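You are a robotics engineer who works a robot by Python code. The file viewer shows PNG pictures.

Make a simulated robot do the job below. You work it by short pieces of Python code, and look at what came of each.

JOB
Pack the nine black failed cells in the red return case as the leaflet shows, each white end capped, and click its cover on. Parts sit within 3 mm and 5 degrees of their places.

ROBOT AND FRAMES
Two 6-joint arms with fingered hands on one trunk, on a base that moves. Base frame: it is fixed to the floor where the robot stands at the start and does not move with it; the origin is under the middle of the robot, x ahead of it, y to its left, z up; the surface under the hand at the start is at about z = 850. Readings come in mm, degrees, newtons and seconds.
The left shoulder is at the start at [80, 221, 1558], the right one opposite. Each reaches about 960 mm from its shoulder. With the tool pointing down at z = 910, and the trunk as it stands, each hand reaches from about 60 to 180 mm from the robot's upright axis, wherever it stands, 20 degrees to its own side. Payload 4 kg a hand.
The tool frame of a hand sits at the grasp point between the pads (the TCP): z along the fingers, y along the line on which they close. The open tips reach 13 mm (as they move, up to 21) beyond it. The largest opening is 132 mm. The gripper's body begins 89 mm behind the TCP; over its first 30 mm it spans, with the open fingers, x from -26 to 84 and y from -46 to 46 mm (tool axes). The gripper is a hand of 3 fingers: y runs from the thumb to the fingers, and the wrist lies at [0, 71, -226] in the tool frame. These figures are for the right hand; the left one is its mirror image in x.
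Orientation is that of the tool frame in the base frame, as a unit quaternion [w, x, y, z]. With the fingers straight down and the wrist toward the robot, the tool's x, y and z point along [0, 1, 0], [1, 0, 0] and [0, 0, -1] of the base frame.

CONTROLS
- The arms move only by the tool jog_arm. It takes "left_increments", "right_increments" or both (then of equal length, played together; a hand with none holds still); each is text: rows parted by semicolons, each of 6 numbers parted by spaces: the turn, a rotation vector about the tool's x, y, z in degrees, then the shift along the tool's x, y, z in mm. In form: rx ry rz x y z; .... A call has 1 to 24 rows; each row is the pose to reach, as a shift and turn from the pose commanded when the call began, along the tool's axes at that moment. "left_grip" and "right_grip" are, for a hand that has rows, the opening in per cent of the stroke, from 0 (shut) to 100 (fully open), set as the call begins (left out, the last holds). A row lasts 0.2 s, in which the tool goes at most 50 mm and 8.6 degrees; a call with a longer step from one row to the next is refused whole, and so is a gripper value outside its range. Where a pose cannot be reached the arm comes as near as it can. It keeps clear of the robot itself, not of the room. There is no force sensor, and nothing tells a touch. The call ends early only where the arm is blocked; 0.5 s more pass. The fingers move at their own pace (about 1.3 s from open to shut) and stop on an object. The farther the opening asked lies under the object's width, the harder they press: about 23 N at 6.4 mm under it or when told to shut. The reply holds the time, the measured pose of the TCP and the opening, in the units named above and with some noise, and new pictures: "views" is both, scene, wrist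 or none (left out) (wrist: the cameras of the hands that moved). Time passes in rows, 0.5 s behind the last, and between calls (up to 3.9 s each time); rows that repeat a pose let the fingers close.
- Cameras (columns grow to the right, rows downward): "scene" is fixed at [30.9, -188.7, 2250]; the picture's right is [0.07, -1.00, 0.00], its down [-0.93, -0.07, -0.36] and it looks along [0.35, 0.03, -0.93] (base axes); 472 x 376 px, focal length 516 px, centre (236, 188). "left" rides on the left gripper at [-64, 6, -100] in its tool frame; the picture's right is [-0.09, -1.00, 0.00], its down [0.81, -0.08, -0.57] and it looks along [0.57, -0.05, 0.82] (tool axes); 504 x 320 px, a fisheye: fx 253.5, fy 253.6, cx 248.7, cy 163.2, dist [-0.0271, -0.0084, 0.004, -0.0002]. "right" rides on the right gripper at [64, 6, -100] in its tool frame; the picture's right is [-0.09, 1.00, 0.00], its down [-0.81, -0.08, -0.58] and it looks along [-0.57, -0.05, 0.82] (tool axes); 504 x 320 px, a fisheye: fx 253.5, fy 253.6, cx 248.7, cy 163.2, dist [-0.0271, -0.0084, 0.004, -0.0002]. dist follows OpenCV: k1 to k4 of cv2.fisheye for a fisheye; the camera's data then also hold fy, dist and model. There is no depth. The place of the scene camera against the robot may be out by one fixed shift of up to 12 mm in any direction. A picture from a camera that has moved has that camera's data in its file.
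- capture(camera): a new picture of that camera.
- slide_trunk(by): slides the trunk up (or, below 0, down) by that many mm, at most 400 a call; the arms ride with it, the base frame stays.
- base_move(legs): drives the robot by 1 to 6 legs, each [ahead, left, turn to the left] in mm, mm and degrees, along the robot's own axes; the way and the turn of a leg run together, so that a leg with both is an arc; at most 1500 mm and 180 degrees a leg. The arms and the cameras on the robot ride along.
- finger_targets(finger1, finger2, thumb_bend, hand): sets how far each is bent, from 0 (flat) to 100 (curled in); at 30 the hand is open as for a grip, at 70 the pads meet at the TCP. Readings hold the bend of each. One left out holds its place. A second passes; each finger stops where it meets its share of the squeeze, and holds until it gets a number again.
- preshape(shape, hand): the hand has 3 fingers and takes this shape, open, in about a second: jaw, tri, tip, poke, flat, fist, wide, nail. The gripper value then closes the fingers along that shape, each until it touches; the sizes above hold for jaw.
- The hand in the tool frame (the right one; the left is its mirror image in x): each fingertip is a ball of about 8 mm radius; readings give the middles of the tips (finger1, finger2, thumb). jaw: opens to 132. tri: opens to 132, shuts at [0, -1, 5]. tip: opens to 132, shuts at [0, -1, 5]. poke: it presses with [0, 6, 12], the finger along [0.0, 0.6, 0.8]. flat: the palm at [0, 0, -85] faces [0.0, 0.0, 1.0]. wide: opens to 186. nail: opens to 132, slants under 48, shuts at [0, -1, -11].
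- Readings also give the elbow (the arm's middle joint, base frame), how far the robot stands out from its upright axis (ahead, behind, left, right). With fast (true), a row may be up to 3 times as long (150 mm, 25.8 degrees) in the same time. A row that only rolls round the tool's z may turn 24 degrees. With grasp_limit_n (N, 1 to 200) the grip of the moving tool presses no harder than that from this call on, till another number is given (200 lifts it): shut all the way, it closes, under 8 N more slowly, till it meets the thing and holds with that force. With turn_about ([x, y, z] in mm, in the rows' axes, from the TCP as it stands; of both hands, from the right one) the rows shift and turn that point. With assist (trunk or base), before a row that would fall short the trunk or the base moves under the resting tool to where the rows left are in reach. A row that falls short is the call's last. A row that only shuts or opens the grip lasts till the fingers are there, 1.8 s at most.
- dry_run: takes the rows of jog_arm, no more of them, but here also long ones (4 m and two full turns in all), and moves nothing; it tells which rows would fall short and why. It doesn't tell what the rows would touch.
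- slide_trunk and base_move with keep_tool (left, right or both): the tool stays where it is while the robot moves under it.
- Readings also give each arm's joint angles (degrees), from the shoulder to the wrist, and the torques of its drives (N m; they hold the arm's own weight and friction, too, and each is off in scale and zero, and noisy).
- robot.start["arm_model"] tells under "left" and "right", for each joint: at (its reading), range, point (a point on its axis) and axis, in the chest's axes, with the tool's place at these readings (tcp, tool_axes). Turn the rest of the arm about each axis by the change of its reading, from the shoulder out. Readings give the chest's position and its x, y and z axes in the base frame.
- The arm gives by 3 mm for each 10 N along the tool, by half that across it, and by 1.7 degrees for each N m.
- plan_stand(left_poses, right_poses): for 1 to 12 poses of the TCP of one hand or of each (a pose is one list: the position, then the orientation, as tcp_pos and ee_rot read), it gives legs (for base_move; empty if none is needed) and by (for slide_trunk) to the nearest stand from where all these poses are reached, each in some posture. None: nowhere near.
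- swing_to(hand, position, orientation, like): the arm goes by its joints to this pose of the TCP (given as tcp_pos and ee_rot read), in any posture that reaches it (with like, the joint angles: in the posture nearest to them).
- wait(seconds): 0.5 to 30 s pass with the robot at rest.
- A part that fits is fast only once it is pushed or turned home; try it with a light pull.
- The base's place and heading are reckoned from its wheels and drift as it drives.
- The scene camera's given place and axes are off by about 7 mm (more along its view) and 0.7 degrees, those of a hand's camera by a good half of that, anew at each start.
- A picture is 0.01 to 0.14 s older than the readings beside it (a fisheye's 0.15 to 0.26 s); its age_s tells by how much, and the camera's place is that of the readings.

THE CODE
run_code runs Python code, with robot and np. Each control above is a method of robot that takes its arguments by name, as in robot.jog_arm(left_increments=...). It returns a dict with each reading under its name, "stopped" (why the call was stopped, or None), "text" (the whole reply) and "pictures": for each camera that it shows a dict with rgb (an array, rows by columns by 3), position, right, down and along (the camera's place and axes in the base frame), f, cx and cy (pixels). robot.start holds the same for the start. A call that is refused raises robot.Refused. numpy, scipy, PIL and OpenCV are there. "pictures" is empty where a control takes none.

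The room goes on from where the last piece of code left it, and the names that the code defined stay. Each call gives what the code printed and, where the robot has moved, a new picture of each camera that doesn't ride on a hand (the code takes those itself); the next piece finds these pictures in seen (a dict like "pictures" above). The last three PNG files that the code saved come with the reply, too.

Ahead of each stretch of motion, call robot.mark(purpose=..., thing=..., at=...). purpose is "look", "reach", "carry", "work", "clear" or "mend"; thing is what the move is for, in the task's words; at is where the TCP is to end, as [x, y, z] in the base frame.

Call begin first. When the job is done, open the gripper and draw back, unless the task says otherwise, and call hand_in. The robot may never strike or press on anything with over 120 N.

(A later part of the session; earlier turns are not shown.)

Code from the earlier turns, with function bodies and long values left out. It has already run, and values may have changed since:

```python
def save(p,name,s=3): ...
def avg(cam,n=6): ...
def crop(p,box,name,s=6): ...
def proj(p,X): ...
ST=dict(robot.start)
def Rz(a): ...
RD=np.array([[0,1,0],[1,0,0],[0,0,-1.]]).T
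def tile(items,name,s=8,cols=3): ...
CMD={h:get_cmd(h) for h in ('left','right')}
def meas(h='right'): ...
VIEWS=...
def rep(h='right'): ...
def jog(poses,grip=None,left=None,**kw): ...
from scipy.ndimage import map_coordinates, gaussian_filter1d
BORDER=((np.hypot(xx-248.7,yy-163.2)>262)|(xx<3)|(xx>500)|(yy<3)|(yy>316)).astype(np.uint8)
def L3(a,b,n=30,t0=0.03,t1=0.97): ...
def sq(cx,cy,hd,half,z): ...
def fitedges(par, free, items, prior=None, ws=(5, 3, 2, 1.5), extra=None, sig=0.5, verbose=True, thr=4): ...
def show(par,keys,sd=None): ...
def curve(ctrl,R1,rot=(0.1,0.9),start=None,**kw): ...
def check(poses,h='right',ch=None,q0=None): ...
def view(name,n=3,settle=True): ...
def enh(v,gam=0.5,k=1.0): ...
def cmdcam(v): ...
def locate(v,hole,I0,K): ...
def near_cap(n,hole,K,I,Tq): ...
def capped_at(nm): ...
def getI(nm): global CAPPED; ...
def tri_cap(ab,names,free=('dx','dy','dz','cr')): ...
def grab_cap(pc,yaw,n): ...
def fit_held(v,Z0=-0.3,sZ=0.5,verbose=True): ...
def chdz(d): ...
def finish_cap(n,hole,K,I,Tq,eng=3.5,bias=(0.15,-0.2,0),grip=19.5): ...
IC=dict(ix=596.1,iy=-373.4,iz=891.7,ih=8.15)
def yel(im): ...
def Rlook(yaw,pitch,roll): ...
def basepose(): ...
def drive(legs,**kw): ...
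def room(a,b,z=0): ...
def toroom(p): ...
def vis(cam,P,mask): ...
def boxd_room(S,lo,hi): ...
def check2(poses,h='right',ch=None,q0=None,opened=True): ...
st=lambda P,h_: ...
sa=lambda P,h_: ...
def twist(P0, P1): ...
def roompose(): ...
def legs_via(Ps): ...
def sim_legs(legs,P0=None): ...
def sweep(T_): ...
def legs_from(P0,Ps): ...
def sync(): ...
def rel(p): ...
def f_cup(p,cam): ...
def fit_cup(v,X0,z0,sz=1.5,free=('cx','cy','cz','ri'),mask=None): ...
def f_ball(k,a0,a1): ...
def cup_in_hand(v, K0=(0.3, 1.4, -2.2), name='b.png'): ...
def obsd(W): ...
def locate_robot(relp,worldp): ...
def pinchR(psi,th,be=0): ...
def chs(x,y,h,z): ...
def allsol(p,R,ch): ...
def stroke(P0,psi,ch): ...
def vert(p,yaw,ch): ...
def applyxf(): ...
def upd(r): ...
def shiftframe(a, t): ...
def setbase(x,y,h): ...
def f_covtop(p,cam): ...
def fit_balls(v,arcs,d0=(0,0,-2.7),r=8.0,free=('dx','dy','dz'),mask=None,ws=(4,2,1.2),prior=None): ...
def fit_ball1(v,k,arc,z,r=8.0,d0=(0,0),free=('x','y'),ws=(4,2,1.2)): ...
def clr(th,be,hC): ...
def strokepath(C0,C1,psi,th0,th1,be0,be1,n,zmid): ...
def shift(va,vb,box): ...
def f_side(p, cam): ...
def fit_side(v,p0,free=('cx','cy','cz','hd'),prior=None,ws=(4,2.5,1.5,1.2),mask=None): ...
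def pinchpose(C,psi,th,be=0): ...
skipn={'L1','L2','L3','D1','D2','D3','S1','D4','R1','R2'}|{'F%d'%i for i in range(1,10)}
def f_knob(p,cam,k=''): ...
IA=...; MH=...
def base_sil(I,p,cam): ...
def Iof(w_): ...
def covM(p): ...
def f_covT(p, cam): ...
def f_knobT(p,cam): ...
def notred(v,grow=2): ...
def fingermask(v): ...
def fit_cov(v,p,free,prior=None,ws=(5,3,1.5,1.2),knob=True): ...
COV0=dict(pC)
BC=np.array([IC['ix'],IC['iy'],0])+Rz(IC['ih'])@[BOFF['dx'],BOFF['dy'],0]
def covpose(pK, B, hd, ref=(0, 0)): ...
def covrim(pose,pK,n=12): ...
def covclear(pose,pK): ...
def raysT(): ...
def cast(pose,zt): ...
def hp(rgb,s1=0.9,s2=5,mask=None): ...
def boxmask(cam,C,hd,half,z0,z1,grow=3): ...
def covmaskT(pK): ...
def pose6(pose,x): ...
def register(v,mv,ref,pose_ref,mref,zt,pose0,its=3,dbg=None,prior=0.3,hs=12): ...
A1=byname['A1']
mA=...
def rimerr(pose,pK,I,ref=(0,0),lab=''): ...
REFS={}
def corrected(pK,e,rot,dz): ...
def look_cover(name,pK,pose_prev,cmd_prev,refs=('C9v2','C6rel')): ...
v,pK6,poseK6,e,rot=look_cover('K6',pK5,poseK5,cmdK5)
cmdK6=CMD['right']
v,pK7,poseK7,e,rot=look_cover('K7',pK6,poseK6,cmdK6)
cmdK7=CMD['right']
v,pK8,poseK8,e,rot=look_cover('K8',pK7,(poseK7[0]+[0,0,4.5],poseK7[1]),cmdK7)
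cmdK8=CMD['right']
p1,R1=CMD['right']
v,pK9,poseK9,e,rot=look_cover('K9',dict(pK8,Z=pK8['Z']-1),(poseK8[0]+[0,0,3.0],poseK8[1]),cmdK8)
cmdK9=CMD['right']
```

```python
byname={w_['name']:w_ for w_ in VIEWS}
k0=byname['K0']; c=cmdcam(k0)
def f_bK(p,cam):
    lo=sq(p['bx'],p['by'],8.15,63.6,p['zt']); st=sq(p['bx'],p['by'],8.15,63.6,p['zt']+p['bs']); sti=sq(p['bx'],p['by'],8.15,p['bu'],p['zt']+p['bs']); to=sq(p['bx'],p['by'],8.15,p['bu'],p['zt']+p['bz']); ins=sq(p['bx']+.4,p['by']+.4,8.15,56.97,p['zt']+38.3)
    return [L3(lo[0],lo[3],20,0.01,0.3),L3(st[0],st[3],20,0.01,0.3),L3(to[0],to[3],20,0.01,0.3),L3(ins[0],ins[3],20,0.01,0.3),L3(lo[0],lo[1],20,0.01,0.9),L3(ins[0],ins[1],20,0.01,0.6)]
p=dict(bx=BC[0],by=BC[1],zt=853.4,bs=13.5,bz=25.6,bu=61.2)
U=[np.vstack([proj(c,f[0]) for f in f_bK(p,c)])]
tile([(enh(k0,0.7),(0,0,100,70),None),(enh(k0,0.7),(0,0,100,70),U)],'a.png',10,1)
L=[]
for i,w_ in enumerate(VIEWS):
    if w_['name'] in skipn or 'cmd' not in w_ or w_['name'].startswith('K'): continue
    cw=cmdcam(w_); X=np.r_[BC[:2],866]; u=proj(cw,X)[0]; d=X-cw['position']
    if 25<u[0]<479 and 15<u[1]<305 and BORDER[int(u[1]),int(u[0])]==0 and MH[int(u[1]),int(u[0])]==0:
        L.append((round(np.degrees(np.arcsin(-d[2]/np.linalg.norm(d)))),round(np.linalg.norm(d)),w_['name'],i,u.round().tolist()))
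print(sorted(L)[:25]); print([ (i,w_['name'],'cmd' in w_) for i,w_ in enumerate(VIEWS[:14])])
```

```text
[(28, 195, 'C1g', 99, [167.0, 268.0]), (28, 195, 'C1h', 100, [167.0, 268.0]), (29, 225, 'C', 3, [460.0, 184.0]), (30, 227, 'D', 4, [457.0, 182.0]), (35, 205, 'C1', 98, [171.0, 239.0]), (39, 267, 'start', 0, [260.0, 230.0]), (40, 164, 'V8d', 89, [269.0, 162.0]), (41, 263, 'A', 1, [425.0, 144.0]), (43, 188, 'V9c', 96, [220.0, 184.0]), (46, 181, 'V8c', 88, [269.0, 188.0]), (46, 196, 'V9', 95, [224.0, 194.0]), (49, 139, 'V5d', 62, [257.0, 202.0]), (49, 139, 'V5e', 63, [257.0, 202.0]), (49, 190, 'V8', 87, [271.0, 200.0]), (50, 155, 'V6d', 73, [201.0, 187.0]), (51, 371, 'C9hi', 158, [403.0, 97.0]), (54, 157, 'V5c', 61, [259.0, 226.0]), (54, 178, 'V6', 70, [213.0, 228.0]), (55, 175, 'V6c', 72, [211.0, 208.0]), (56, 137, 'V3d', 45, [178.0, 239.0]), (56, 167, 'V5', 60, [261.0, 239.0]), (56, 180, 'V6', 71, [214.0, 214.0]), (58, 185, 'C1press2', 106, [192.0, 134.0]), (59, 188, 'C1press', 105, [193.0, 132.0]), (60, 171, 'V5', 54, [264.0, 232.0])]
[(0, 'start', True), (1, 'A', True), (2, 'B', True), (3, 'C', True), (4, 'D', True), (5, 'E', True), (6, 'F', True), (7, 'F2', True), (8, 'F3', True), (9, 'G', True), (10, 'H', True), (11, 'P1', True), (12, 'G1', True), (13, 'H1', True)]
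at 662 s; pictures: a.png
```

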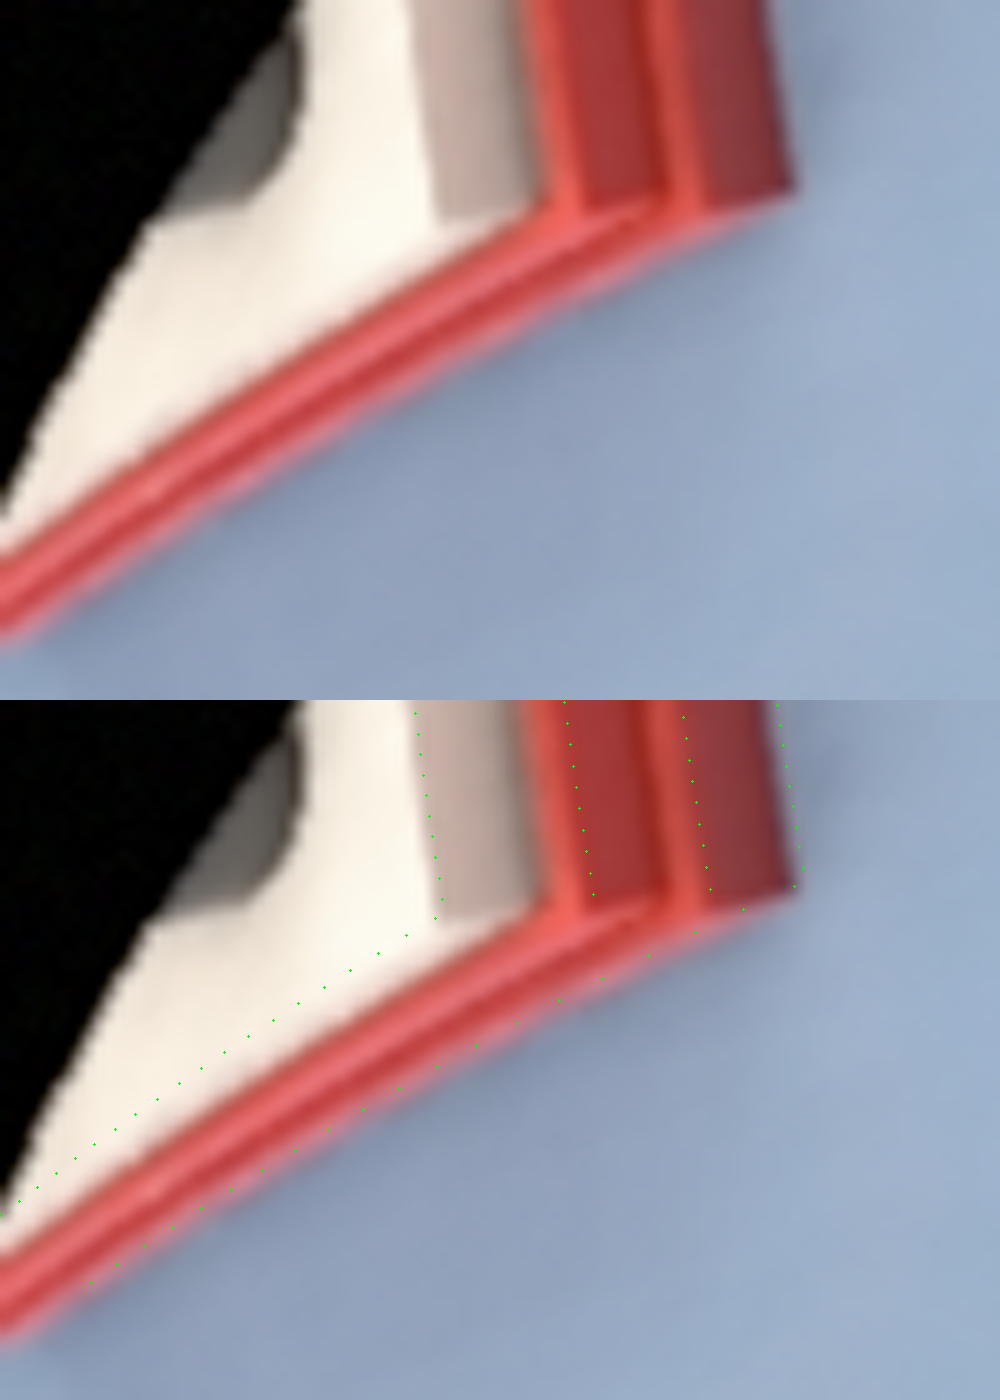

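```python
def wallpts(cx,cy,hd,w,zt,h,k):
    lo=sq(cx,cy,hd,w,zt); hi=sq(cx,cy,hd,w,zt+h); j=(k+1)%4
    return [L3(lo[k],lo[j],24),L3(hi[k],hi[j],24),L3(lo[k],hi[k],12),L3(lo[j],hi[j],12)]
L=[]
for i,w_ in enumerate(VIEWS):
    if w_['name'] in skipn or w_['name'].startswith('K') or w_['name']=='R3': continue
    cw=cmdcam(w_)
    try: m=fingermask(w_)
    except Exception: continue
    for k,nrm in enumerate([(0,1),(1,0),(0,-1),(-1,0)]):
        n_=Rz(8)@[*nrm,0]; d=cw['position']-(np.array([382.3,-260.2,890])+n_*64); cs=d@n_/np.linalg.norm(d)
        if cs<0.4: continue
        F=wallpts(382.3,-260.2,8.0,63.6,853.4,72.6,k); vis_=[]
        for f_ in F:
            U=proj(cw,f_[0]).round().astype(int); ok=(U[:,0]>3)&(U[:,0]<500)&(U[:,1]>3)&(U[:,1]<316); ok[ok]=m[U[ok,1],U[ok,0]]==0; vis_.append(ok.mean().round(2))
        if min(vis_[:2])>0.4 and max(vis_[2:])>0.4: L.append((round(np.linalg.norm(d)),round(cs,2),w_['name'],i,k,[float(x) for x in vis_]))
for l in sorted(L)[:25]: print(l)
```

```text
(157, np.float64(0.8), 'C2', 107, 2, [0.75, 0.79, 0.0, 1.0])
(214, np.float64(0.81), 'B', 2, 1, [1.0, 1.0, 1.0, 1.0])
(234, np.float64(0.74), 'A', 1, 1, [1.0, 1.0, 1.0, 1.0])
(515, np.float64(0.41), 'C9hi', 158, 2, [1.0, 0.67, 1.0, 0.5])
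at 662 s; pictures: none, as the robot has not moved
```

```python
its=[]
for i,k in [(107,2),(2,1),(1,1)]:
    w_=VIEWS[i]; cw=cmdcam(w_); m=fingermask(w_)
    def f(p,cam):
        F=wallpts(p['x'],p['y'],p['hd'],63.6,p['zt'],p['h'],k); hi=sq(p['x'],p['y'],p['hd'],63.6,p['zt']+p['h'])
        return F+[L3(hi[j],hi[(j+1)%4],20) for j in range(4) if j!=k]
    p,inf,sd=fitedges(dict(x=382.3,y=-260.2,hd=8.0,zt=853.4,h=72.6),['x','y','hd','zt','h'],[(w_['rgb'],m,lambda p:cw,f)],{},ws=(4,2.5,1.5,1.2),thr=8); print(w_['name'],end=' '); show(p,list(p),sd)
    U=inf[0]['U'][inf[0]['ok']]; b=np.r_[U.min(0)-8,U.max(0)+8].astype(int); b=np.clip(b,0,[504,320,504,320]); its.append((enh(w_,0.7),tuple(b),[U]))
tile(its,'a.png',3,3)
```

```text
edges [(53, 0.08)]
C2 x 382.10(2967.99), y -265.02(4227.35), hd 7.76(0.26), zt 855.22(4817.49), h 71.40(2693.89)
edges [(91, 0.06)]
B x 383.17(0.24), y -260.14(0.14), hd 8.28(0.14), zt 853.64(0.25), h 72.03(0.19)
edges [(127, 0.12)]
A x 383.08(0.23), y -260.06(0.12), hd 8.15(0.11), zt 854.96(0.30), h 71.91(0.22)
at 662 s; pictures: a.png
```

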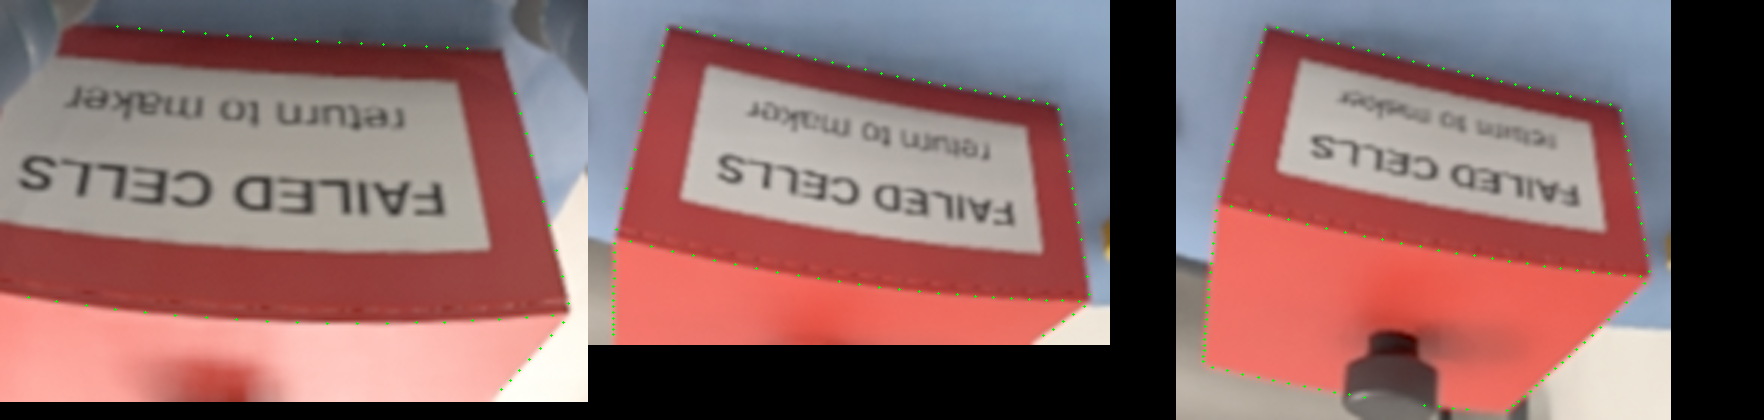

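```python
HC=72.0
p1,R1=CMD['right']
jog([(p1-[0,0,d],R1) for d in (1.7,3.5,5.0)])
print(ST['right_joint torques'])
v,pK10,poseK10,e,rot=look_cover('K10',dict(pK9,Z=pK9['Z']-1),(poseK9[0]+[0,0,2.5],poseK9[1]),cmdK9); cmdK10=CMD['right']; print(ST['right_joint torques']); save(v,'a.png',2)
```

```text
t 662.8 tcp [ 598.37 -370.41  960.3 ] meas-cmd [ 1.24  1.59 16.71] [-0.17 -0.33 -0.16] w 26.8 q [ 18.   25.   88.9  17.5 -77.7 153.8] chest 1406.3
[-2.49, 3.64, -2.28, -3.83, 0.35, -0.57, -0.05]
[[11.5, 20.8, 3.7], [-12.1, 20.5, 3.9], [-0.2, -16.6, 2.1]] 27.3
edges [(98, 0.05)]
X 1.03(0.19), Y 3.20(0.13), Z 20.30(0.08), h 1.20(0.14), rx 0.05(0.24), ry -0.83(0.12), w 63.62, kt 27.32, r 15.53, hh 14.74, ox 0.00, oy 0.09
n 265 x [ 0.04  0.22  1.84 -0.1  -0.16 -0.02] sd [0.1  0.07 0.08 0.01 0.02 0.01] chi 0.89
A1 rim - base (case axes) [-0.46 -0.28 15.9 ] turn [-0.02 -0.18 -0.04]
n 197 x [ 0.57 -0.16 -0.17  0.06  0.34  0.08] sd [0.12 0.09 0.11 0.02 0.02 0.02] chi 0.91
C9v2 rim - base (case axes) [-0.45 -0.34 15.75] turn [0.09 0.15 0.04]
n 159 x [ 0.43 -0.66 -0.44  0.42 -0.   -0.07] sd [0.17 0.13 0.13 0.03 0.03 0.02] chi 0.84
C6rel rim - base (case axes) [-0.03 -0.32 15.45] turn [ 0.39 -0.24 -0.09]
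MEAN [-0.32 -0.32 15.7 ] [ 0.15 -0.09 -0.03] pose-cmd [ 2.22 -1.27 18.55]
[-2.46, 3.72, -2.66, -3.91, 0.29, -0.82, 0.05]
at 663 s; pictures: scene, a.png
```

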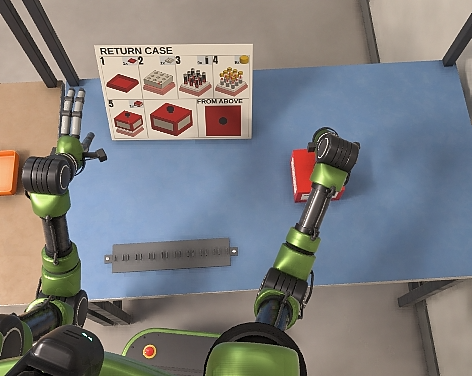

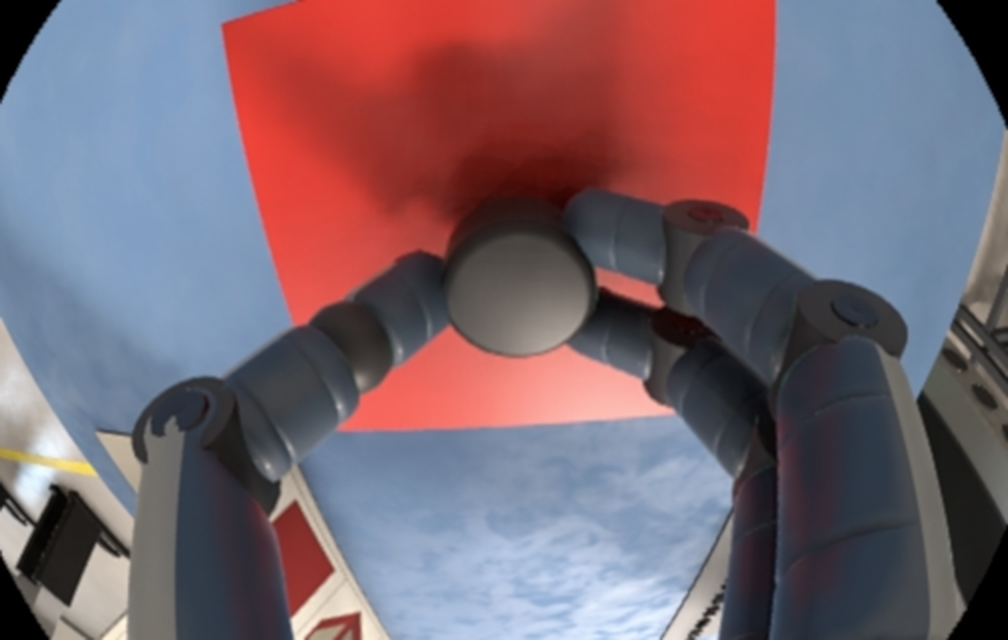

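```python
scH=avg('scene',10); p1,R1=CMD['right']; print(p1)
robot.mark(purpose='work',thing='cover of the red return case',at=[float(p1[0]),float(p1[1]),963.0])
jog([(p1+[0,0,d],R1) for d in (4,10,15.5,19,21,22)])
print(ST['right_joint torques'])
v,pK11,poseK11,e,rot=look_cover('K11',dict(pK10,Z=21.7,Y=2.0),(poseK10[0]+[0,0,-19.0],poseK10[1]),cmdK10); cmdK11=CMD['right']; print(ST['right_joint torques']); scP=avg('scene',10)
```

```text
[ 597.13 -372.    943.59]
t 664.6 tcp [ 597.53 -372.06  963.2 ] meas-cmd [ 0.4  -0.06 -2.39] [ 0.34  0.3  -0.06] w 25.3 q [ 18.1  24.8  90.4  17.6 -79.4 154.2] chest 1405.6
[-0.04, 22.06, -2.5, 8.92, 0.72, -0.05, -0.03]
[[12.3, 19.6, 5.2], [-12.0, 19.6, 4.0], [0.4, -18.0, 3.3]] 24.8
edges [(97, 0.04)]
X 1.21(0.18), Y 2.00(0.14), Z 22.69(0.08), h 1.27(0.13), rx 0.61(0.26), ry -0.30(0.12), w 63.62, kt 27.32, r 15.53, hh 14.74, ox 0.00, oy 0.09
n 274 x [-1.1  -0.24 -0.44  0.44  0.6   0.07] sd [0.1  0.07 0.07 0.01 0.02 0.01] chi 0.87
A1 rim - base (case axes) [-0.56 -0.37 16.08] turn [-0.03 -0.2  -0.03]
n 191 x [ 0.48 -0.04 -0.18  0.06  0.34  0.08] sd [0.12 0.09 0.1  0.02 0.02 0.01] chi 0.93
C9v2 rim - base (case axes) [-0.62 -0.3  15.91] turn [0.08 0.13 0.04]
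n 159 x [ 0.42 -0.8  -0.4   0.44  0.   -0.06] sd [0.17 0.13 0.13 0.03 0.03 0.02] chi 0.91
C6rel rim - base (case axes) [-0.16 -0.5  15.67] turn [ 0.4  -0.26 -0.07]
MEAN [-0.45 -0.39 15.89] [ 0.15 -0.11 -0.02] pose-cmd [ 1.12 -1.52 -0.9 ]
[-0.74, 22.09, -2.57, 8.72, 0.47, 0.07, -0.09]
at 665 s; pictures: scene
```

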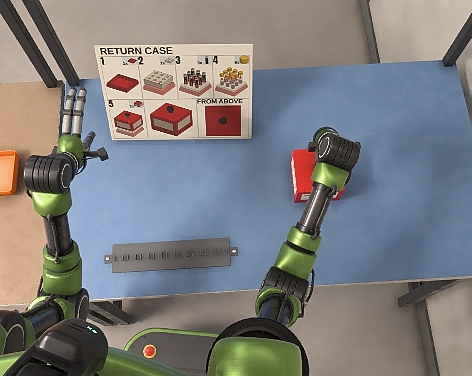

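```python
p1,R1=CMD['right']
jog([(p1+[0,0,d],R1) for d in (1.5,3.0)])
print(ST['right_joint torques'])
v,pK12,poseK12,e,rot=look_cover('K12',pK11,(poseK11[0]+[0,0,-1.5],poseK11[1]),cmdK11); cmdK12=CMD['right']; print(ST['right_joint torques']); scQ=avg('scene',10)
tile([(s_,(280,135,365,215),None) for s_ in (scH,scP,scQ)],'a.png',6,3)
```

```text
t 665.8 tcp [ 596.72 -370.82  963.7 ] meas-cmd [-0.41  1.18 -4.89] [ 0.43  0.38 -0.06] w 24.8 q [ 18.1  24.7  90.6  17.7 -79.6 154.3] chest 1405.6
[-0.79, 27.53, -2.29, 10.91, 0.62, 0.61, -0.15]
[[12.3, 19.6, 5.2], [-12.0, 19.6, 4.0], [0.4, -18.0, 3.3]] 24.9
edges [(96, 0.03)]
X 1.26(0.18), Y 2.15(0.14), Z 22.70(0.08), h 1.24(0.14), rx 1.08(0.25), ry -0.36(0.13), w 63.62, kt 27.32, r 15.53, hh 14.74, ox 0.00, oy 0.09
n 272 x [-1.03  0.43  5.35 -0.02 -0.28 -0.04] sd [0.09 0.06 0.05 0.01 0.01 0.01] chi 0.76
A1 rim - base (case axes) [-0.63  0.12 22.92] turn [-0.04 -0.94 -0.04]
n 192 x [ 0.79 -0.17  0.15  0.02  0.4   0.09] sd [0.12 0.09 0.1  0.02 0.02 0.02] chi 0.95
C9v2 rim - base (case axes) [-0.53 -0.04 23.08] turn [ 0.04 -0.54  0.05]
n 158 x [ 0.46 -0.83  0.07  0.36  0.05 -0.1 ] sd [0.17 0.12 0.13 0.03 0.02 0.02] chi 0.80
C6rel rim - base (case axes) [-0.3  -0.17 22.99] turn [ 0.32 -0.94 -0.11]
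MEAN [-0.49 -0.03 23.  ] [ 0.11 -0.81 -0.03] pose-cmd [ 0.09 -1.09  2.95]
[-1.08, 22.42, -2.24, 7.38, 0.47, 0.44, -0.13]
at 666 s; pictures: scene, a.png
```

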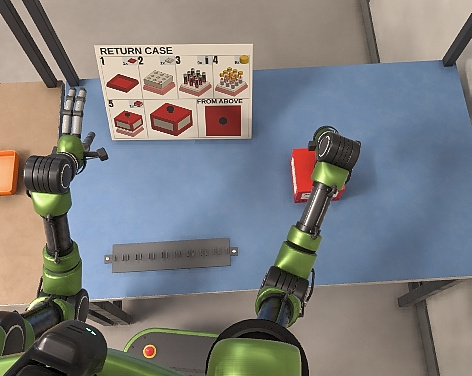

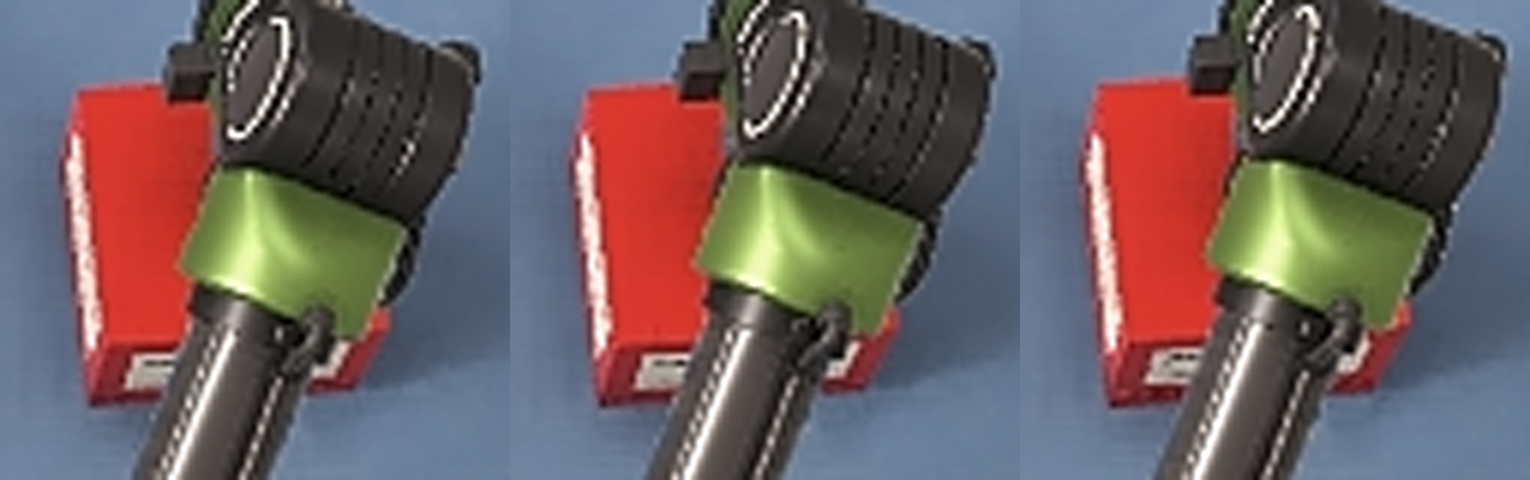

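```python
k0=byname['K0']; mk=np.maximum.reduce([fingermask(k0),covmaskT(COV0),boxmask(cmdcam(k0),BC,8.15,65,853,932,3)])
def topz(pose,pK,I): return (pose[0]+pose[1]@[pK['X'],pK['Y'],pK['Z']])[2]-(I['iz']-38.3)
mk10=np.maximum(fingermask(byname['K10'] if 'K10' in byname else VIEWS[-3]),covmaskT(pK10)); k10=[w_ for w_ in VIEWS if w_['name']=='K10'][0]
for nm,(w_,mw,Iw) in [('A1',(A1,mA,IA))]+list(REFS.items()):
    off=np.array([Iw['ix']-IC['ix'],Iw['iy']-IC['iy'],Iw['iz']-IC['iz']])
    try:
        ps0,x=register(k0,mk,w_,w_['cmd'],mw,Iw['iz']-38.3,(k0['cmd'][0]+off+[0.5,0,0],k0['cmd'][1]),its=10,dbg='a.png' if nm=='A1' else None)
        g=(poseK10[0]+[Iw['ix']-IA['ix'],Iw['iy']-IA['iy'],Iw['iz']-IA['iz']],poseK10[1]); ps1,x=register(k10,mk10,w_,w_['cmd'],mw,Iw['iz']-38.3,g,its=5)
        print(nm,'top over table: on table %.2f, pressed %.2f, diff %.2f'%(topz(ps0,COV0,Iw),topz(ps1,pK10,Iw),topz(ps1,pK10,Iw)-topz(ps0,COV0,Iw)))
    except Exception as ex: print(nm,'fail',ex)
```

```text
n 118 x [-1.64 -1.25  0.15 -0.11  0.04 -0.02] sd [0.21 0.11 0.25 0.03 0.06 0.03] chi 0.95
n 265 x [-0.  0.  0. -0. -0. -0.] sd [0.1  0.07 0.08 0.01 0.02 0.01] chi 0.89
A1 top over table: on table 73.41, pressed 87.90, diff 14.49
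n 35 x [-2.72 -1.34  1.66 -0.05  0.42 -0.02] sd [0.81 0.8  1.16 0.13 0.12 0.12] chi 0.68
n 197 x [ 0.57 -0.16 -0.17  0.06  0.34  0.08] sd [0.12 0.09 0.11 0.02 0.02 0.02] chi 0.91
C9v2 top over table: on table 74.93, pressed 87.75, diff 12.82
n 25 x [-5.24 -2.44  2.9  -0.24  0.08 -0.15] sd [1.16 1.36 1.99 0.22 0.19 0.17] chi 0.69
n 169 x [ 0.49 -0.14 -0.2   0.08  0.35  0.18] sd [0.13 0.1  0.11 0.02 0.02 0.02] chi 0.83
C9v3 top over table: on table 76.17, pressed 87.72, diff 11.56
n 41 x [-1.62 -1.71  5.04 -0.38  0.49  0.24] sd [0.89 0.62 1.11 0.2  0.22 0.16] chi 1.14
n 159 x [ 0.43 -0.66 -0.44  0.42 -0.   -0.07] sd [0.17 0.13 0.13 0.03 0.03 0.02] chi 0.84
C6rel top over table: on table 78.31, pressed 87.45, diff 9.15
n 52 x [-1.66 -1.62  3.42 -0.24  0.49  0.17] sd [0.61 0.47 0.72 0.11 0.12 0.11] chi 0.82
n 179 x [ 0.58 -0.48 -0.28  0.24  0.08  0.  ] sd [0.14 0.1  0.11 0.02 0.02 0.02] chi 0.64
C5rel top over table: on table 76.68, pressed 87.62, diff 10.93
n 45 x [ 0.78 -0.35  1.94 -0.27  0.37  0.31] sd [0.84 0.61 0.84 0.14 0.19 0.15] chi 1.00
n 136 x [ 0.31  0.08 -0.14  0.15 -0.01 -0.15] sd [0.18 0.12 0.13 0.03 0.03 0.03] chi 0.68
C1v top over table: on table 75.20, pressed 87.76, diff 12.56
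at 666 s; pictures: a.png
```

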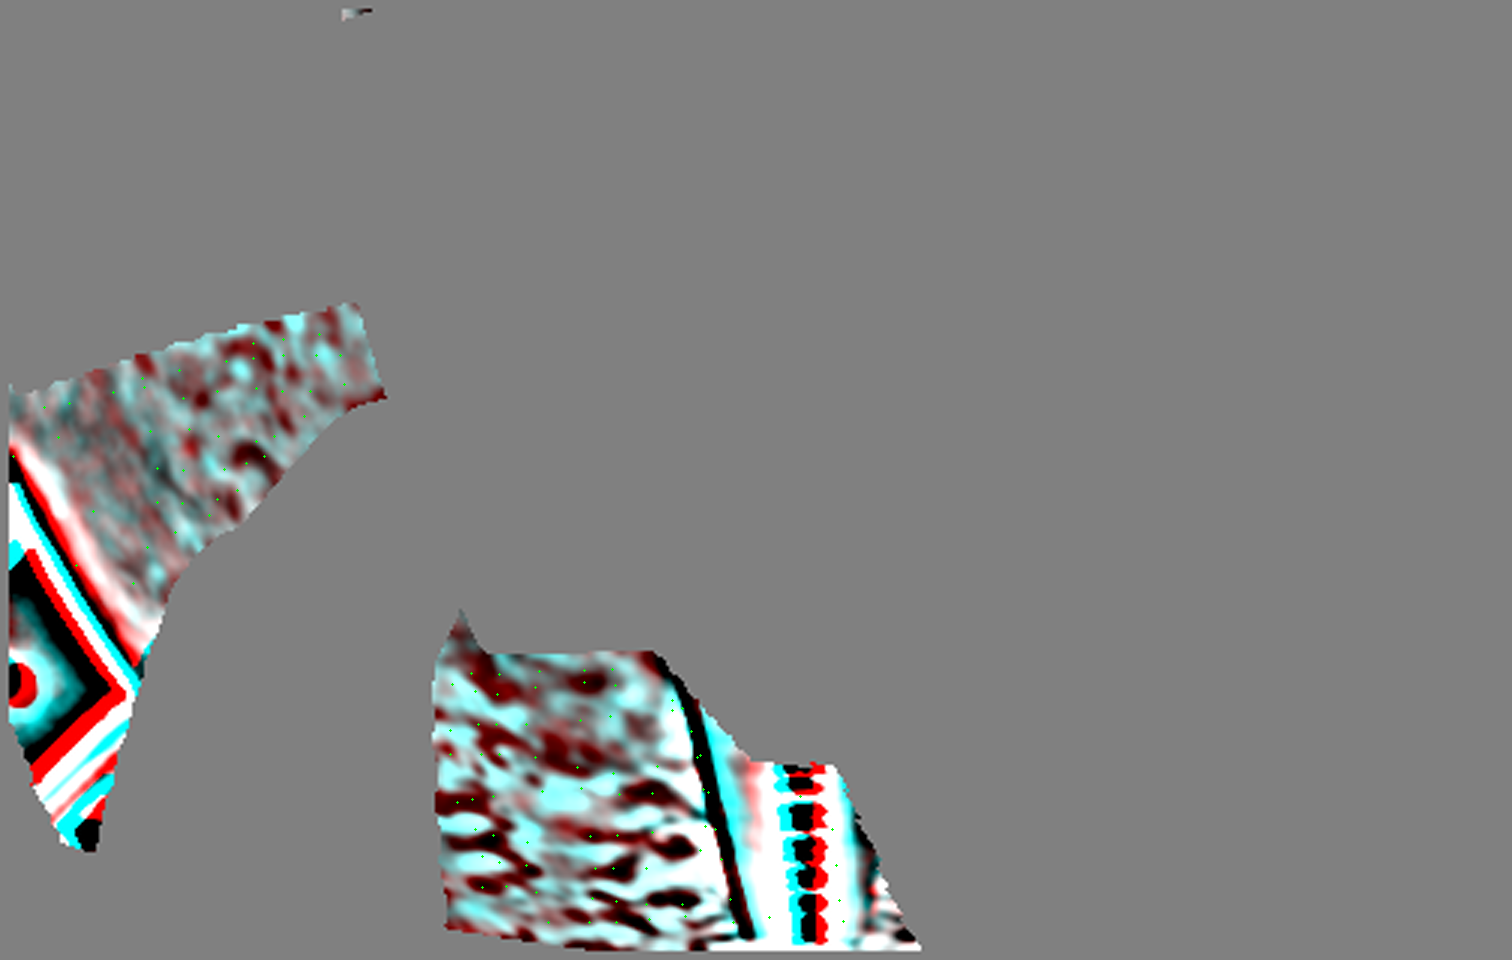

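```python
p1,R1=corrected(pK12,(-0.3,0.0),(0.1,-0.5,0),11.0)
robot.mark(purpose='mend',thing='cover of the red return case',at=[float(x) for x in p1])
p0,R0=CMD['right']
jog([(p0+[0,0,2.5],R0),(p0+[0,0,7],R0),(p1-[0,0,1],R1),(p1,R1)])
v,pK13,poseK13,e,rot=look_cover('K13',pK12,(poseK12[0]-[0,0,1],poseK12[1]),cmdK12); cmdK13=CMD['right']; print(ST['right_joint torques'])
```

```text
t 667.5 tcp [ 598.68 -370.39  979.9 ] meas-cmd [0.46 1.29 0.33] [ 0.12  0.08 -0.16] w 24.9 q [ 17.8  26.   91.3  17.  -81.6 155. ] chest 1405.9
[[12.3, 19.6, 5.2], [-12.0, 19.6, 4.0], [0.4, -18.0, 3.3]] 24.9
edges [(98, 0.04)]
X 1.16(0.18), Y 2.04(0.13), Z 22.78(0.08), h 1.40(0.14), rx 1.44(0.25), ry -0.57(0.13), w 63.62, kt 27.32, r 15.53, hh 14.74, ox 0.00, oy 0.09
n 276 x [ 1.02 -0.24 -0.67 -0.1   0.09  0.02] sd [0.09 0.06 0.06 0.01 0.01 0.01] chi 0.68
A1 rim - base (case axes) [ 1.03 -0.03 32.18] turn [-0.01 -0.7  -0.18]
n 199 x [ 0.76  0.03  0.28 -0.02  0.42  0.08] sd [0.13 0.1  0.11 0.02 0.02 0.02] chi 1.01
C9v2 rim - base (case axes) [ 1.1  -0.05 32.47] turn [ 0.03 -0.28 -0.11]
n 150 x [ 0.77 -0.73  0.08  0.35  0.11 -0.06] sd [0.18 0.14 0.13 0.03 0.03 0.02] chi 0.88
C6rel rim - base (case axes) [ 1.59 -0.27 32.25] turn [ 0.35 -0.63 -0.22]
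MEAN [ 1.24 -0.12 32.3 ] [ 0.12 -0.54 -0.17] pose-cmd [ 1.1  -1.33  1.28]
[-0.28, 21.98, -2.38, 7.81, 0.4, 0.29, -0.15]
at 668 s; pictures: scene
```

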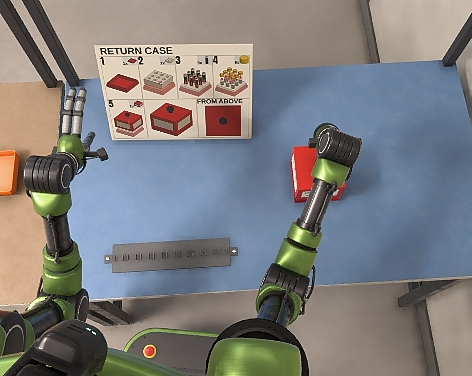

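```python
p1,R1=corrected(pK13,(1.45,0.1),(0.0,-0.45,-0.14),0.0); print(p1-CMD['right'][0])
robot.mark(purpose='carry',thing='cover of the red return case',at=[float(x) for x in p1-[0,0,16.5]])
jog([(p1-[0,0,d],R1) for d in (0.8,2.6,4.8,7.0,9.4,11.8,13.6,14.4)])
v,pK14,poseK14,e,rot=look_cover('K14',pK13,poseK13,cmdK13); cmdK14=CMD['right']; print(ST['right_joint torques'])
```

```text
[-0.69 -0.2  -0.01]
t 669.8 tcp [ 597.88 -369.88  966.3 ] meas-cmd [0.35 1.99 1.14] [ 0.12  0.2  -0.21] w 24.9 q [ 17.7  25.6  89.7  16.9 -80.2 154.6] chest 1405.9
[[12.3, 19.6, 5.2], [-12.0, 19.6, 4.0], [0.4, -18.0, 3.3]] 24.9
edges [(97, 0.03)]
X 1.36(0.18), Y 2.16(0.14), Z 22.76(0.08), h 1.33(0.13), rx 1.22(0.25), ry -0.23(0.13), w 63.62, kt 27.32, r 15.53, hh 14.74, ox 0.00, oy 0.09
n 269 x [ 0.41  0.82  0.99 -0.02  0.22 -0.1 ] sd [0.1  0.07 0.06 0.01 0.01 0.01] chi 0.80
A1 rim - base (case axes) [-0.66  0.02 18.8 ] turn [-0.33  0.2  -0.07]
n 195 x [ 0.46 -0.08 -0.2   0.06  0.34  0.07] sd [0.11 0.09 0.1  0.02 0.02 0.02] chi 0.89
C9v2 rim - base (case axes) [-0.75  0.05 18.62] turn [-0.22  0.53  0.  ]
n 153 x [ 0.55 -0.6  -0.35  0.41  0.03 -0.07] sd [0.18 0.13 0.15 0.03 0.03 0.02] chi 0.88
C6rel rim - base (case axes) [-0.16  0.04 18.44] turn [ 0.08  0.17 -0.11]
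MEAN [-0.52  0.04 18.62] [-0.16  0.3  -0.06] pose-cmd [ 1.52 -0.51  2.27]
[-1.29, 21.62, -2.03, 7.17, 0.41, 0.48, -0.05]
at 670 s; pictures: scene
```

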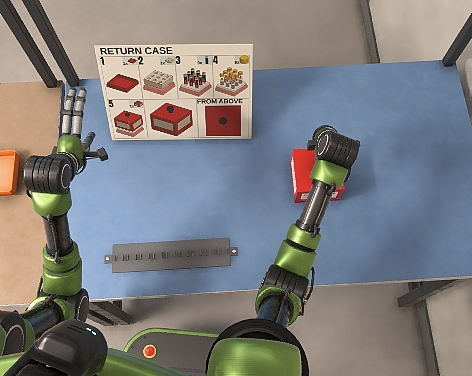

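```python
p1,R1=corrected(pK14,(-0.1,0.2),(-0.15,0.2,0),0.0)
robot.mark(purpose='work',thing='cover of the red return case',at=[float(p1[0]),float(p1[1]),961.0])
jog([(p1-[0,0,d],R1) for d in (2,5.5,9.5,13.5,17.5,21,23)])
print(ST['right_joint torques'])
v,pK15,poseK15,e,rot=look_cover('K15',dict(pK14,Z=20.3,Y=3.2),(poseK14[0]+[0.7,-0.7,17.5],poseK14[1]),cmdK14); cmdK15=CMD['right']; print(ST['right_joint torques'])
```

```text
t 672.0 tcp [ 599.21 -371.56  960.5 ] meas-cmd [ 1.84  0.79 18.33] [-0.33 -0.5  -0.2 ] w 27.3 q [ 17.8  25.3  88.3  17.1 -78.  153.9] chest 1405.2
[-1.49, 2.96, -2.54, -4.16, -0.28, -0.61, -0.21]
[[11.8, 21.6, 4.6], [-11.4, 19.4, 4.3], [-0.6, -17.8, 1.5]] 27.4
edges [(98, 0.06)]
X 1.14(0.19), Y 3.44(0.13), Z 20.27(0.08), h 1.31(0.14), rx 0.76(0.24), ry -1.01(0.13), w 63.62, kt 27.32, r 15.53, hh 14.74, ox 0.00, oy 0.09
n 266 x [-0.2   0.58  0.28 -0.53 -0.72 -0.05] sd [0.09 0.07 0.07 0.01 0.01 0.01] chi 0.83
A1 rim - base (case axes) [-0.86 -0.19 16.07] turn [-0.03 -0.18 -0.09]
n 200 x [ 0.55 -0.05 -0.1   0.05  0.36  0.08] sd [0.11 0.08 0.1  0.02 0.02 0.01] chi 0.92
C9v2 rim - base (case axes) [-0.87 -0.16 15.99] turn [ 0.06  0.16 -0.02]
n 165 x [ 0.25 -0.47 -0.35  0.39 -0.03 -0.09] sd [0.16 0.12 0.12 0.03 0.03 0.02] chi 0.78
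C6rel rim - base (case axes) [-0.54 -0.07 15.7 ] turn [ 0.35 -0.27 -0.16]
MEAN [-0.76 -0.14 15.92] [ 0.13 -0.1  -0.09] pose-cmd [ 2.02 -0.63 20.05]
[-1.43, 3.48, -2.49, -4.54, -0.23, -0.75, -0.17]
at 672 s; pictures: scene
```

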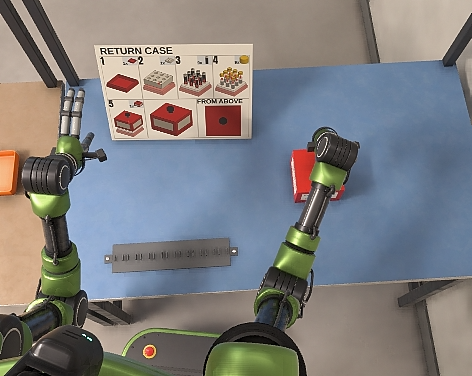

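```python
p1,R1=CMD['right']; D=965.5-p1[2]; print(D)
robot.mark(purpose='work',thing='cover of the red return case',at=[float(p1[0]),float(p1[1]),963.0])
jog([(p1+[0,0,D*s],R1) for s in (0.18,0.45,0.70,0.87,0.96,1.0)])
print(ST['right_joint torques'])
v,pK16,poseK16,e,rot=look_cover('K16',dict(pK15,Z=22.5,Y=2.2),(poseK15[0]+[-1,0,-20.8],poseK11[1]@cmdK11[1].T@cmdK15[1]),cmdK15); cmdK16=CMD['right']; print(ST['right_joint torques']); rep()
```

```text
23.32709999105441
t 673.8 tcp [ 598.26 -372.04  961.7 ] meas-cmd [ 0.89  0.31 -3.8 ] [ 0.11  0.21 -0.05] w 25.6 q [ 17.8  25.2  89.8  17.1 -79.8 154.4] chest 1404.4
[-0.84, 23.66, -2.57, 9.23, 0.67, 0.54, -0.08]
[[11.9, 20.8, 4.6], [-11.4, 19.4, 4.3], [-0.6, -17.8, 1.5]] 25.2
edges [(98, 0.05)]
X 1.35(0.18), Y 2.51(0.13), Z 22.77(0.08), h 1.36(0.13), rx 1.28(0.25), ry -0.49(0.13), w 63.62, kt 27.32, r 15.53, hh 14.74, ox 0.00, oy 0.09
n 269 x [ 0.24 -0.1  -0.07 -0.23 -0.06 -0.12] sd [0.1  0.07 0.07 0.01 0.01 0.01] chi 0.79
A1 rim - base (case axes) [-0.98 -0.19 16.03] turn [-0.03 -0.15 -0.09]
n 198 x [ 0.51 -0.02 -0.17  0.06  0.34  0.08] sd [0.11 0.08 0.1  0.02 0.02 0.01] chi 0.78
C9v2 rim - base (case axes) [-1.01 -0.11 15.88] turn [ 0.08  0.18 -0.01]
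n 154 x [ 0.51 -0.48 -0.37  0.41  0.   -0.05] sd [0.18 0.13 0.15 0.03 0.02 0.02] chi 0.76
C6rel rim - base (case axes) [-0.44 -0.07 15.66] turn [ 0.38 -0.2  -0.12]
MEAN [-0.81 -0.13 15.86] [ 0.14 -0.06 -0.08] pose-cmd [ 1.26 -0.72 -0.82]
[-1.08, 25.06, -2.14, 9.78, 0.67, 0.7, -0.13]
t 674.3 tcp [ 598.17 -372.01  961.8 ] meas-cmd [ 0.8   0.34 -3.7 ] [ 0.1   0.05 -0.05] w 25.2 q [ 17.8  25.1  89.9  17.1 -79.7 154.4] chest 1404.6
at 674 s; pictures: scene
```

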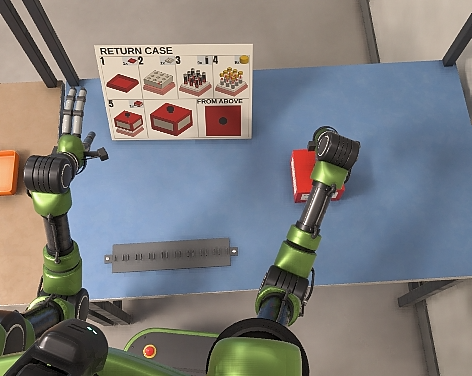

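```python
p0,R0=CMD['right']; pa=p0-[0,0,2.8]
pe=np.array([BC[0],BC[1],985.])+Rz(8.15)@[-25,-185,0]; Re=Rz(-171.85)@RD
robot.mark(purpose='clear',thing='cover of the red return case',at=[float(x) for x in pe])
path=[(pa,R0),(pa,R0)]+curve([pa+[0,0,45],pa+[0,-10,75],pe+[-8,70,40],pe],Re,start=(pa,R0),vmax=32,a=2,b=2.5)
o,q=check(path); print(len(path),o[:,:5].round(),q)
```

```text
12 [[ 597. -372.  963.   18.    0.]
 [ 597. -372.  963.   18.    0.]
 [ 597. -372.  970.   18.    0.]
 [ 597. -376.  992.   17.    0.]
 [ 596. -396. 1013.   18.    0.]
 [ 595. -425. 1020.   20.    0.]
 [ 594. -454. 1019.   22.    0.]
 [ 594. -483. 1014.   25.    0.]
 [ 594. -512. 1006.   28.    0.]
 [ 595. -539.  996.   32.    0.]
 [ 597. -555.  988.   34.    0.]
 [ 597. -560.  985.   34.    0.]] [ 35.2   39.99  67.96  27.08 -78.21 137.54]
at 674 s; pictures: none, as the robot has not moved
```

```python
jog([(pa,R0)]+path,grip=100)
v=view('Z1',n=8); save(v,'a.png',2); crop(enh(v,0.8),(160,85,345,235),'b.png',7)
```

```text
t 677.6 tcp [ 595.95 -558.44  985.9 ] meas-cmd [-1.22  2.06  0.9 ] [ 0.26  0.23 -0.12] w 131.0 q [ 35.3  39.3  69.3  27.1 -79.  138. ] chest 1405.0
at 678 s; pictures: scene, a.png, b.png
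```

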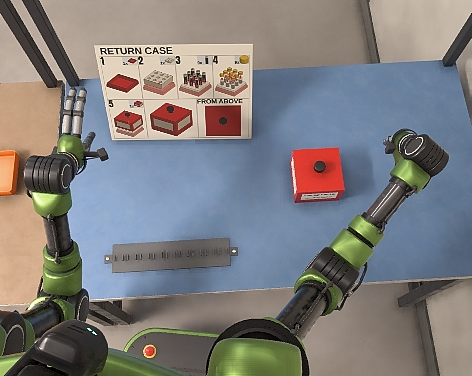

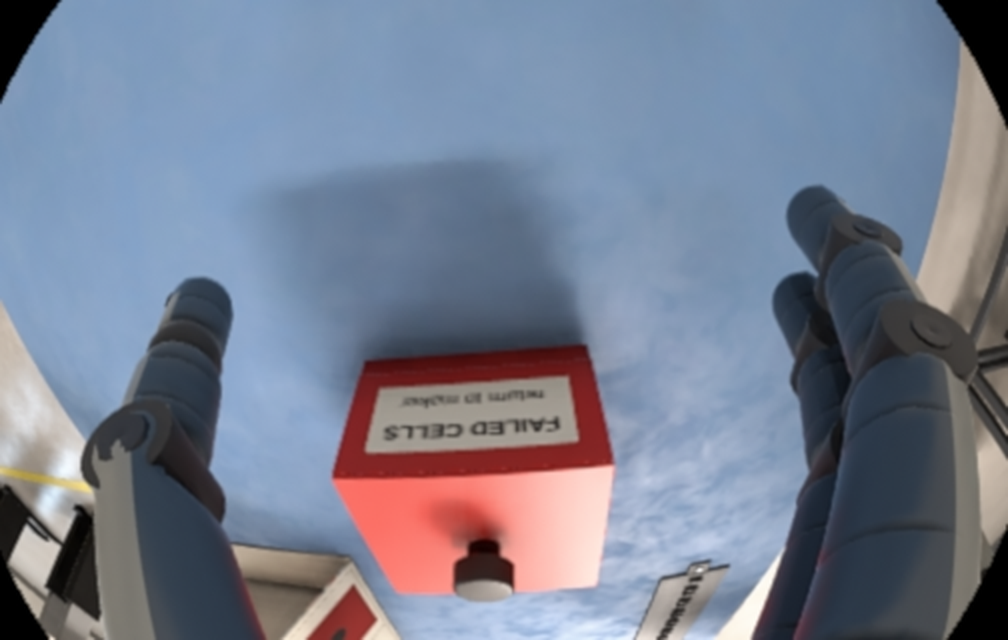

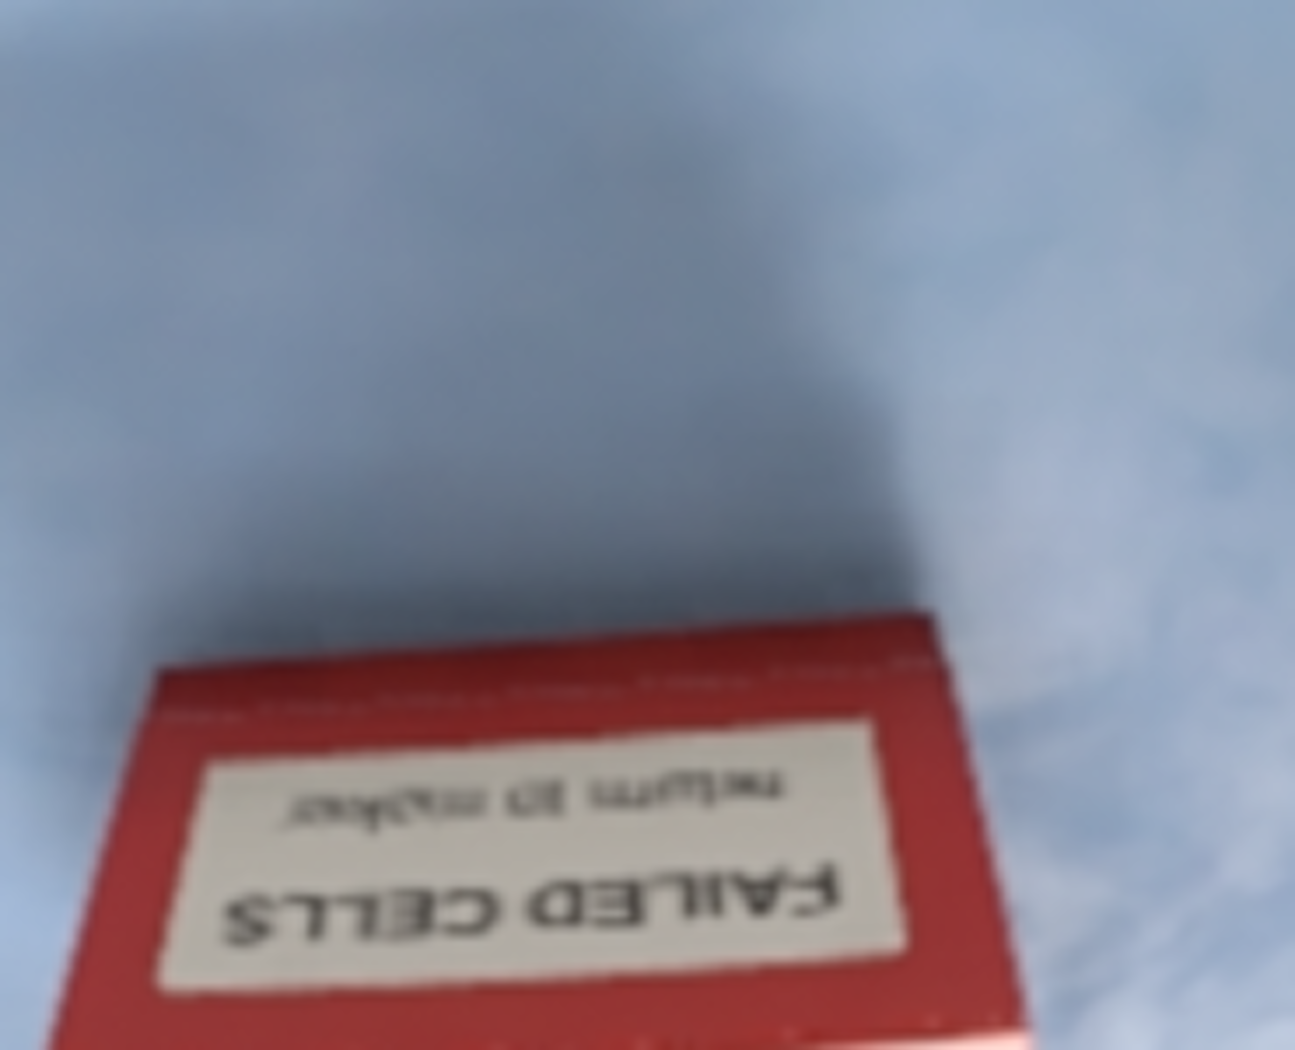

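```python
c=cmdcam(v); m=BORDER
def f(p,cam):
    F=wallpts(p['x'],p['y'],p['hd'],63.6,p['zt'],p['h'],2); hi=sq(p['x'],p['y'],p['hd'],63.6,p['zt']+p['h'])
    return F+[L3(hi[1],hi[2],20),L3(hi[3],hi[0],20),L3(hi[0],hi[1],8,0.03,0.25),L3(hi[0],hi[1],8,0.65,0.97)]
p,inf,sd=fitedges(dict(x=BC[0],y=BC[1],hd=8.15,zt=853.4,h=86),['x','y','hd','zt','h'],[(v['rgb'],m,lambda p:c,f)],{},ws=(4,2.5,1.5,1.2),thr=8); show(p,list(p),sd)
lo=sq(p['x'],p['y'],p['hd'],63.6,p['zt']); hs=np.arange(6,22,0.5); prof=[]
for h in hs:
    U=proj(c,L3(lo[2]+[0,0,h],lo[3]+[0,0,h],120,0.05,0.95)[0]); prof.append(map_coordinates(v['rgb'].mean(2),[U[:,1],U[:,0]],order=1).mean())
print([(float(a),round(float(b),1)) for a,b in zip(hs,prof)])
s_=avg('scene',6); tile([(enh(v,0.7),(160,160,320,305),[inf[0]['U']]),(s_,(240,110,400,255),None)],'a.png',6,2)
print(ST['right_grip_width'],ST['left_grip_width'],meas('left')[0])
```

```text
edges [(127, 0.12)]
x 595.81(0.09), y -375.72(0.24), hd 8.30(0.11), zt 854.95(0.36), h 85.70(0.27)
[(6.0, 35.5), (6.5, 36.0), (7.0, 36.4), (7.5, 36.8), (8.0, 37.3), (8.5, 37.8), (9.0, 38.4), (9.5, 39.1), (10.0, 40.0), (10.5, 41.1), (11.0, 42.5), (11.5, 44.2), (12.0, 45.8), (12.5, 47.2), (13.0, 48.5), (13.5, 49.4), (14.0, 49.8), (14.5, 49.7), (15.0, 49.4), (15.5, 49.2), (16.0, 49.2), (16.5, 49.3), (17.0, 49.6), (17.5, 50.0), (18.0, 50.4), (18.5, 50.9), (19.0, 51.3), (19.5, 51.6), (20.0, 51.7), (20.5, 51.7), (21.0, 51.7), (21.5, 52.2)]
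131.0 132.1 [ 584.81  214.04 1176.9 ]
at 678 s; pictures: a.png
```

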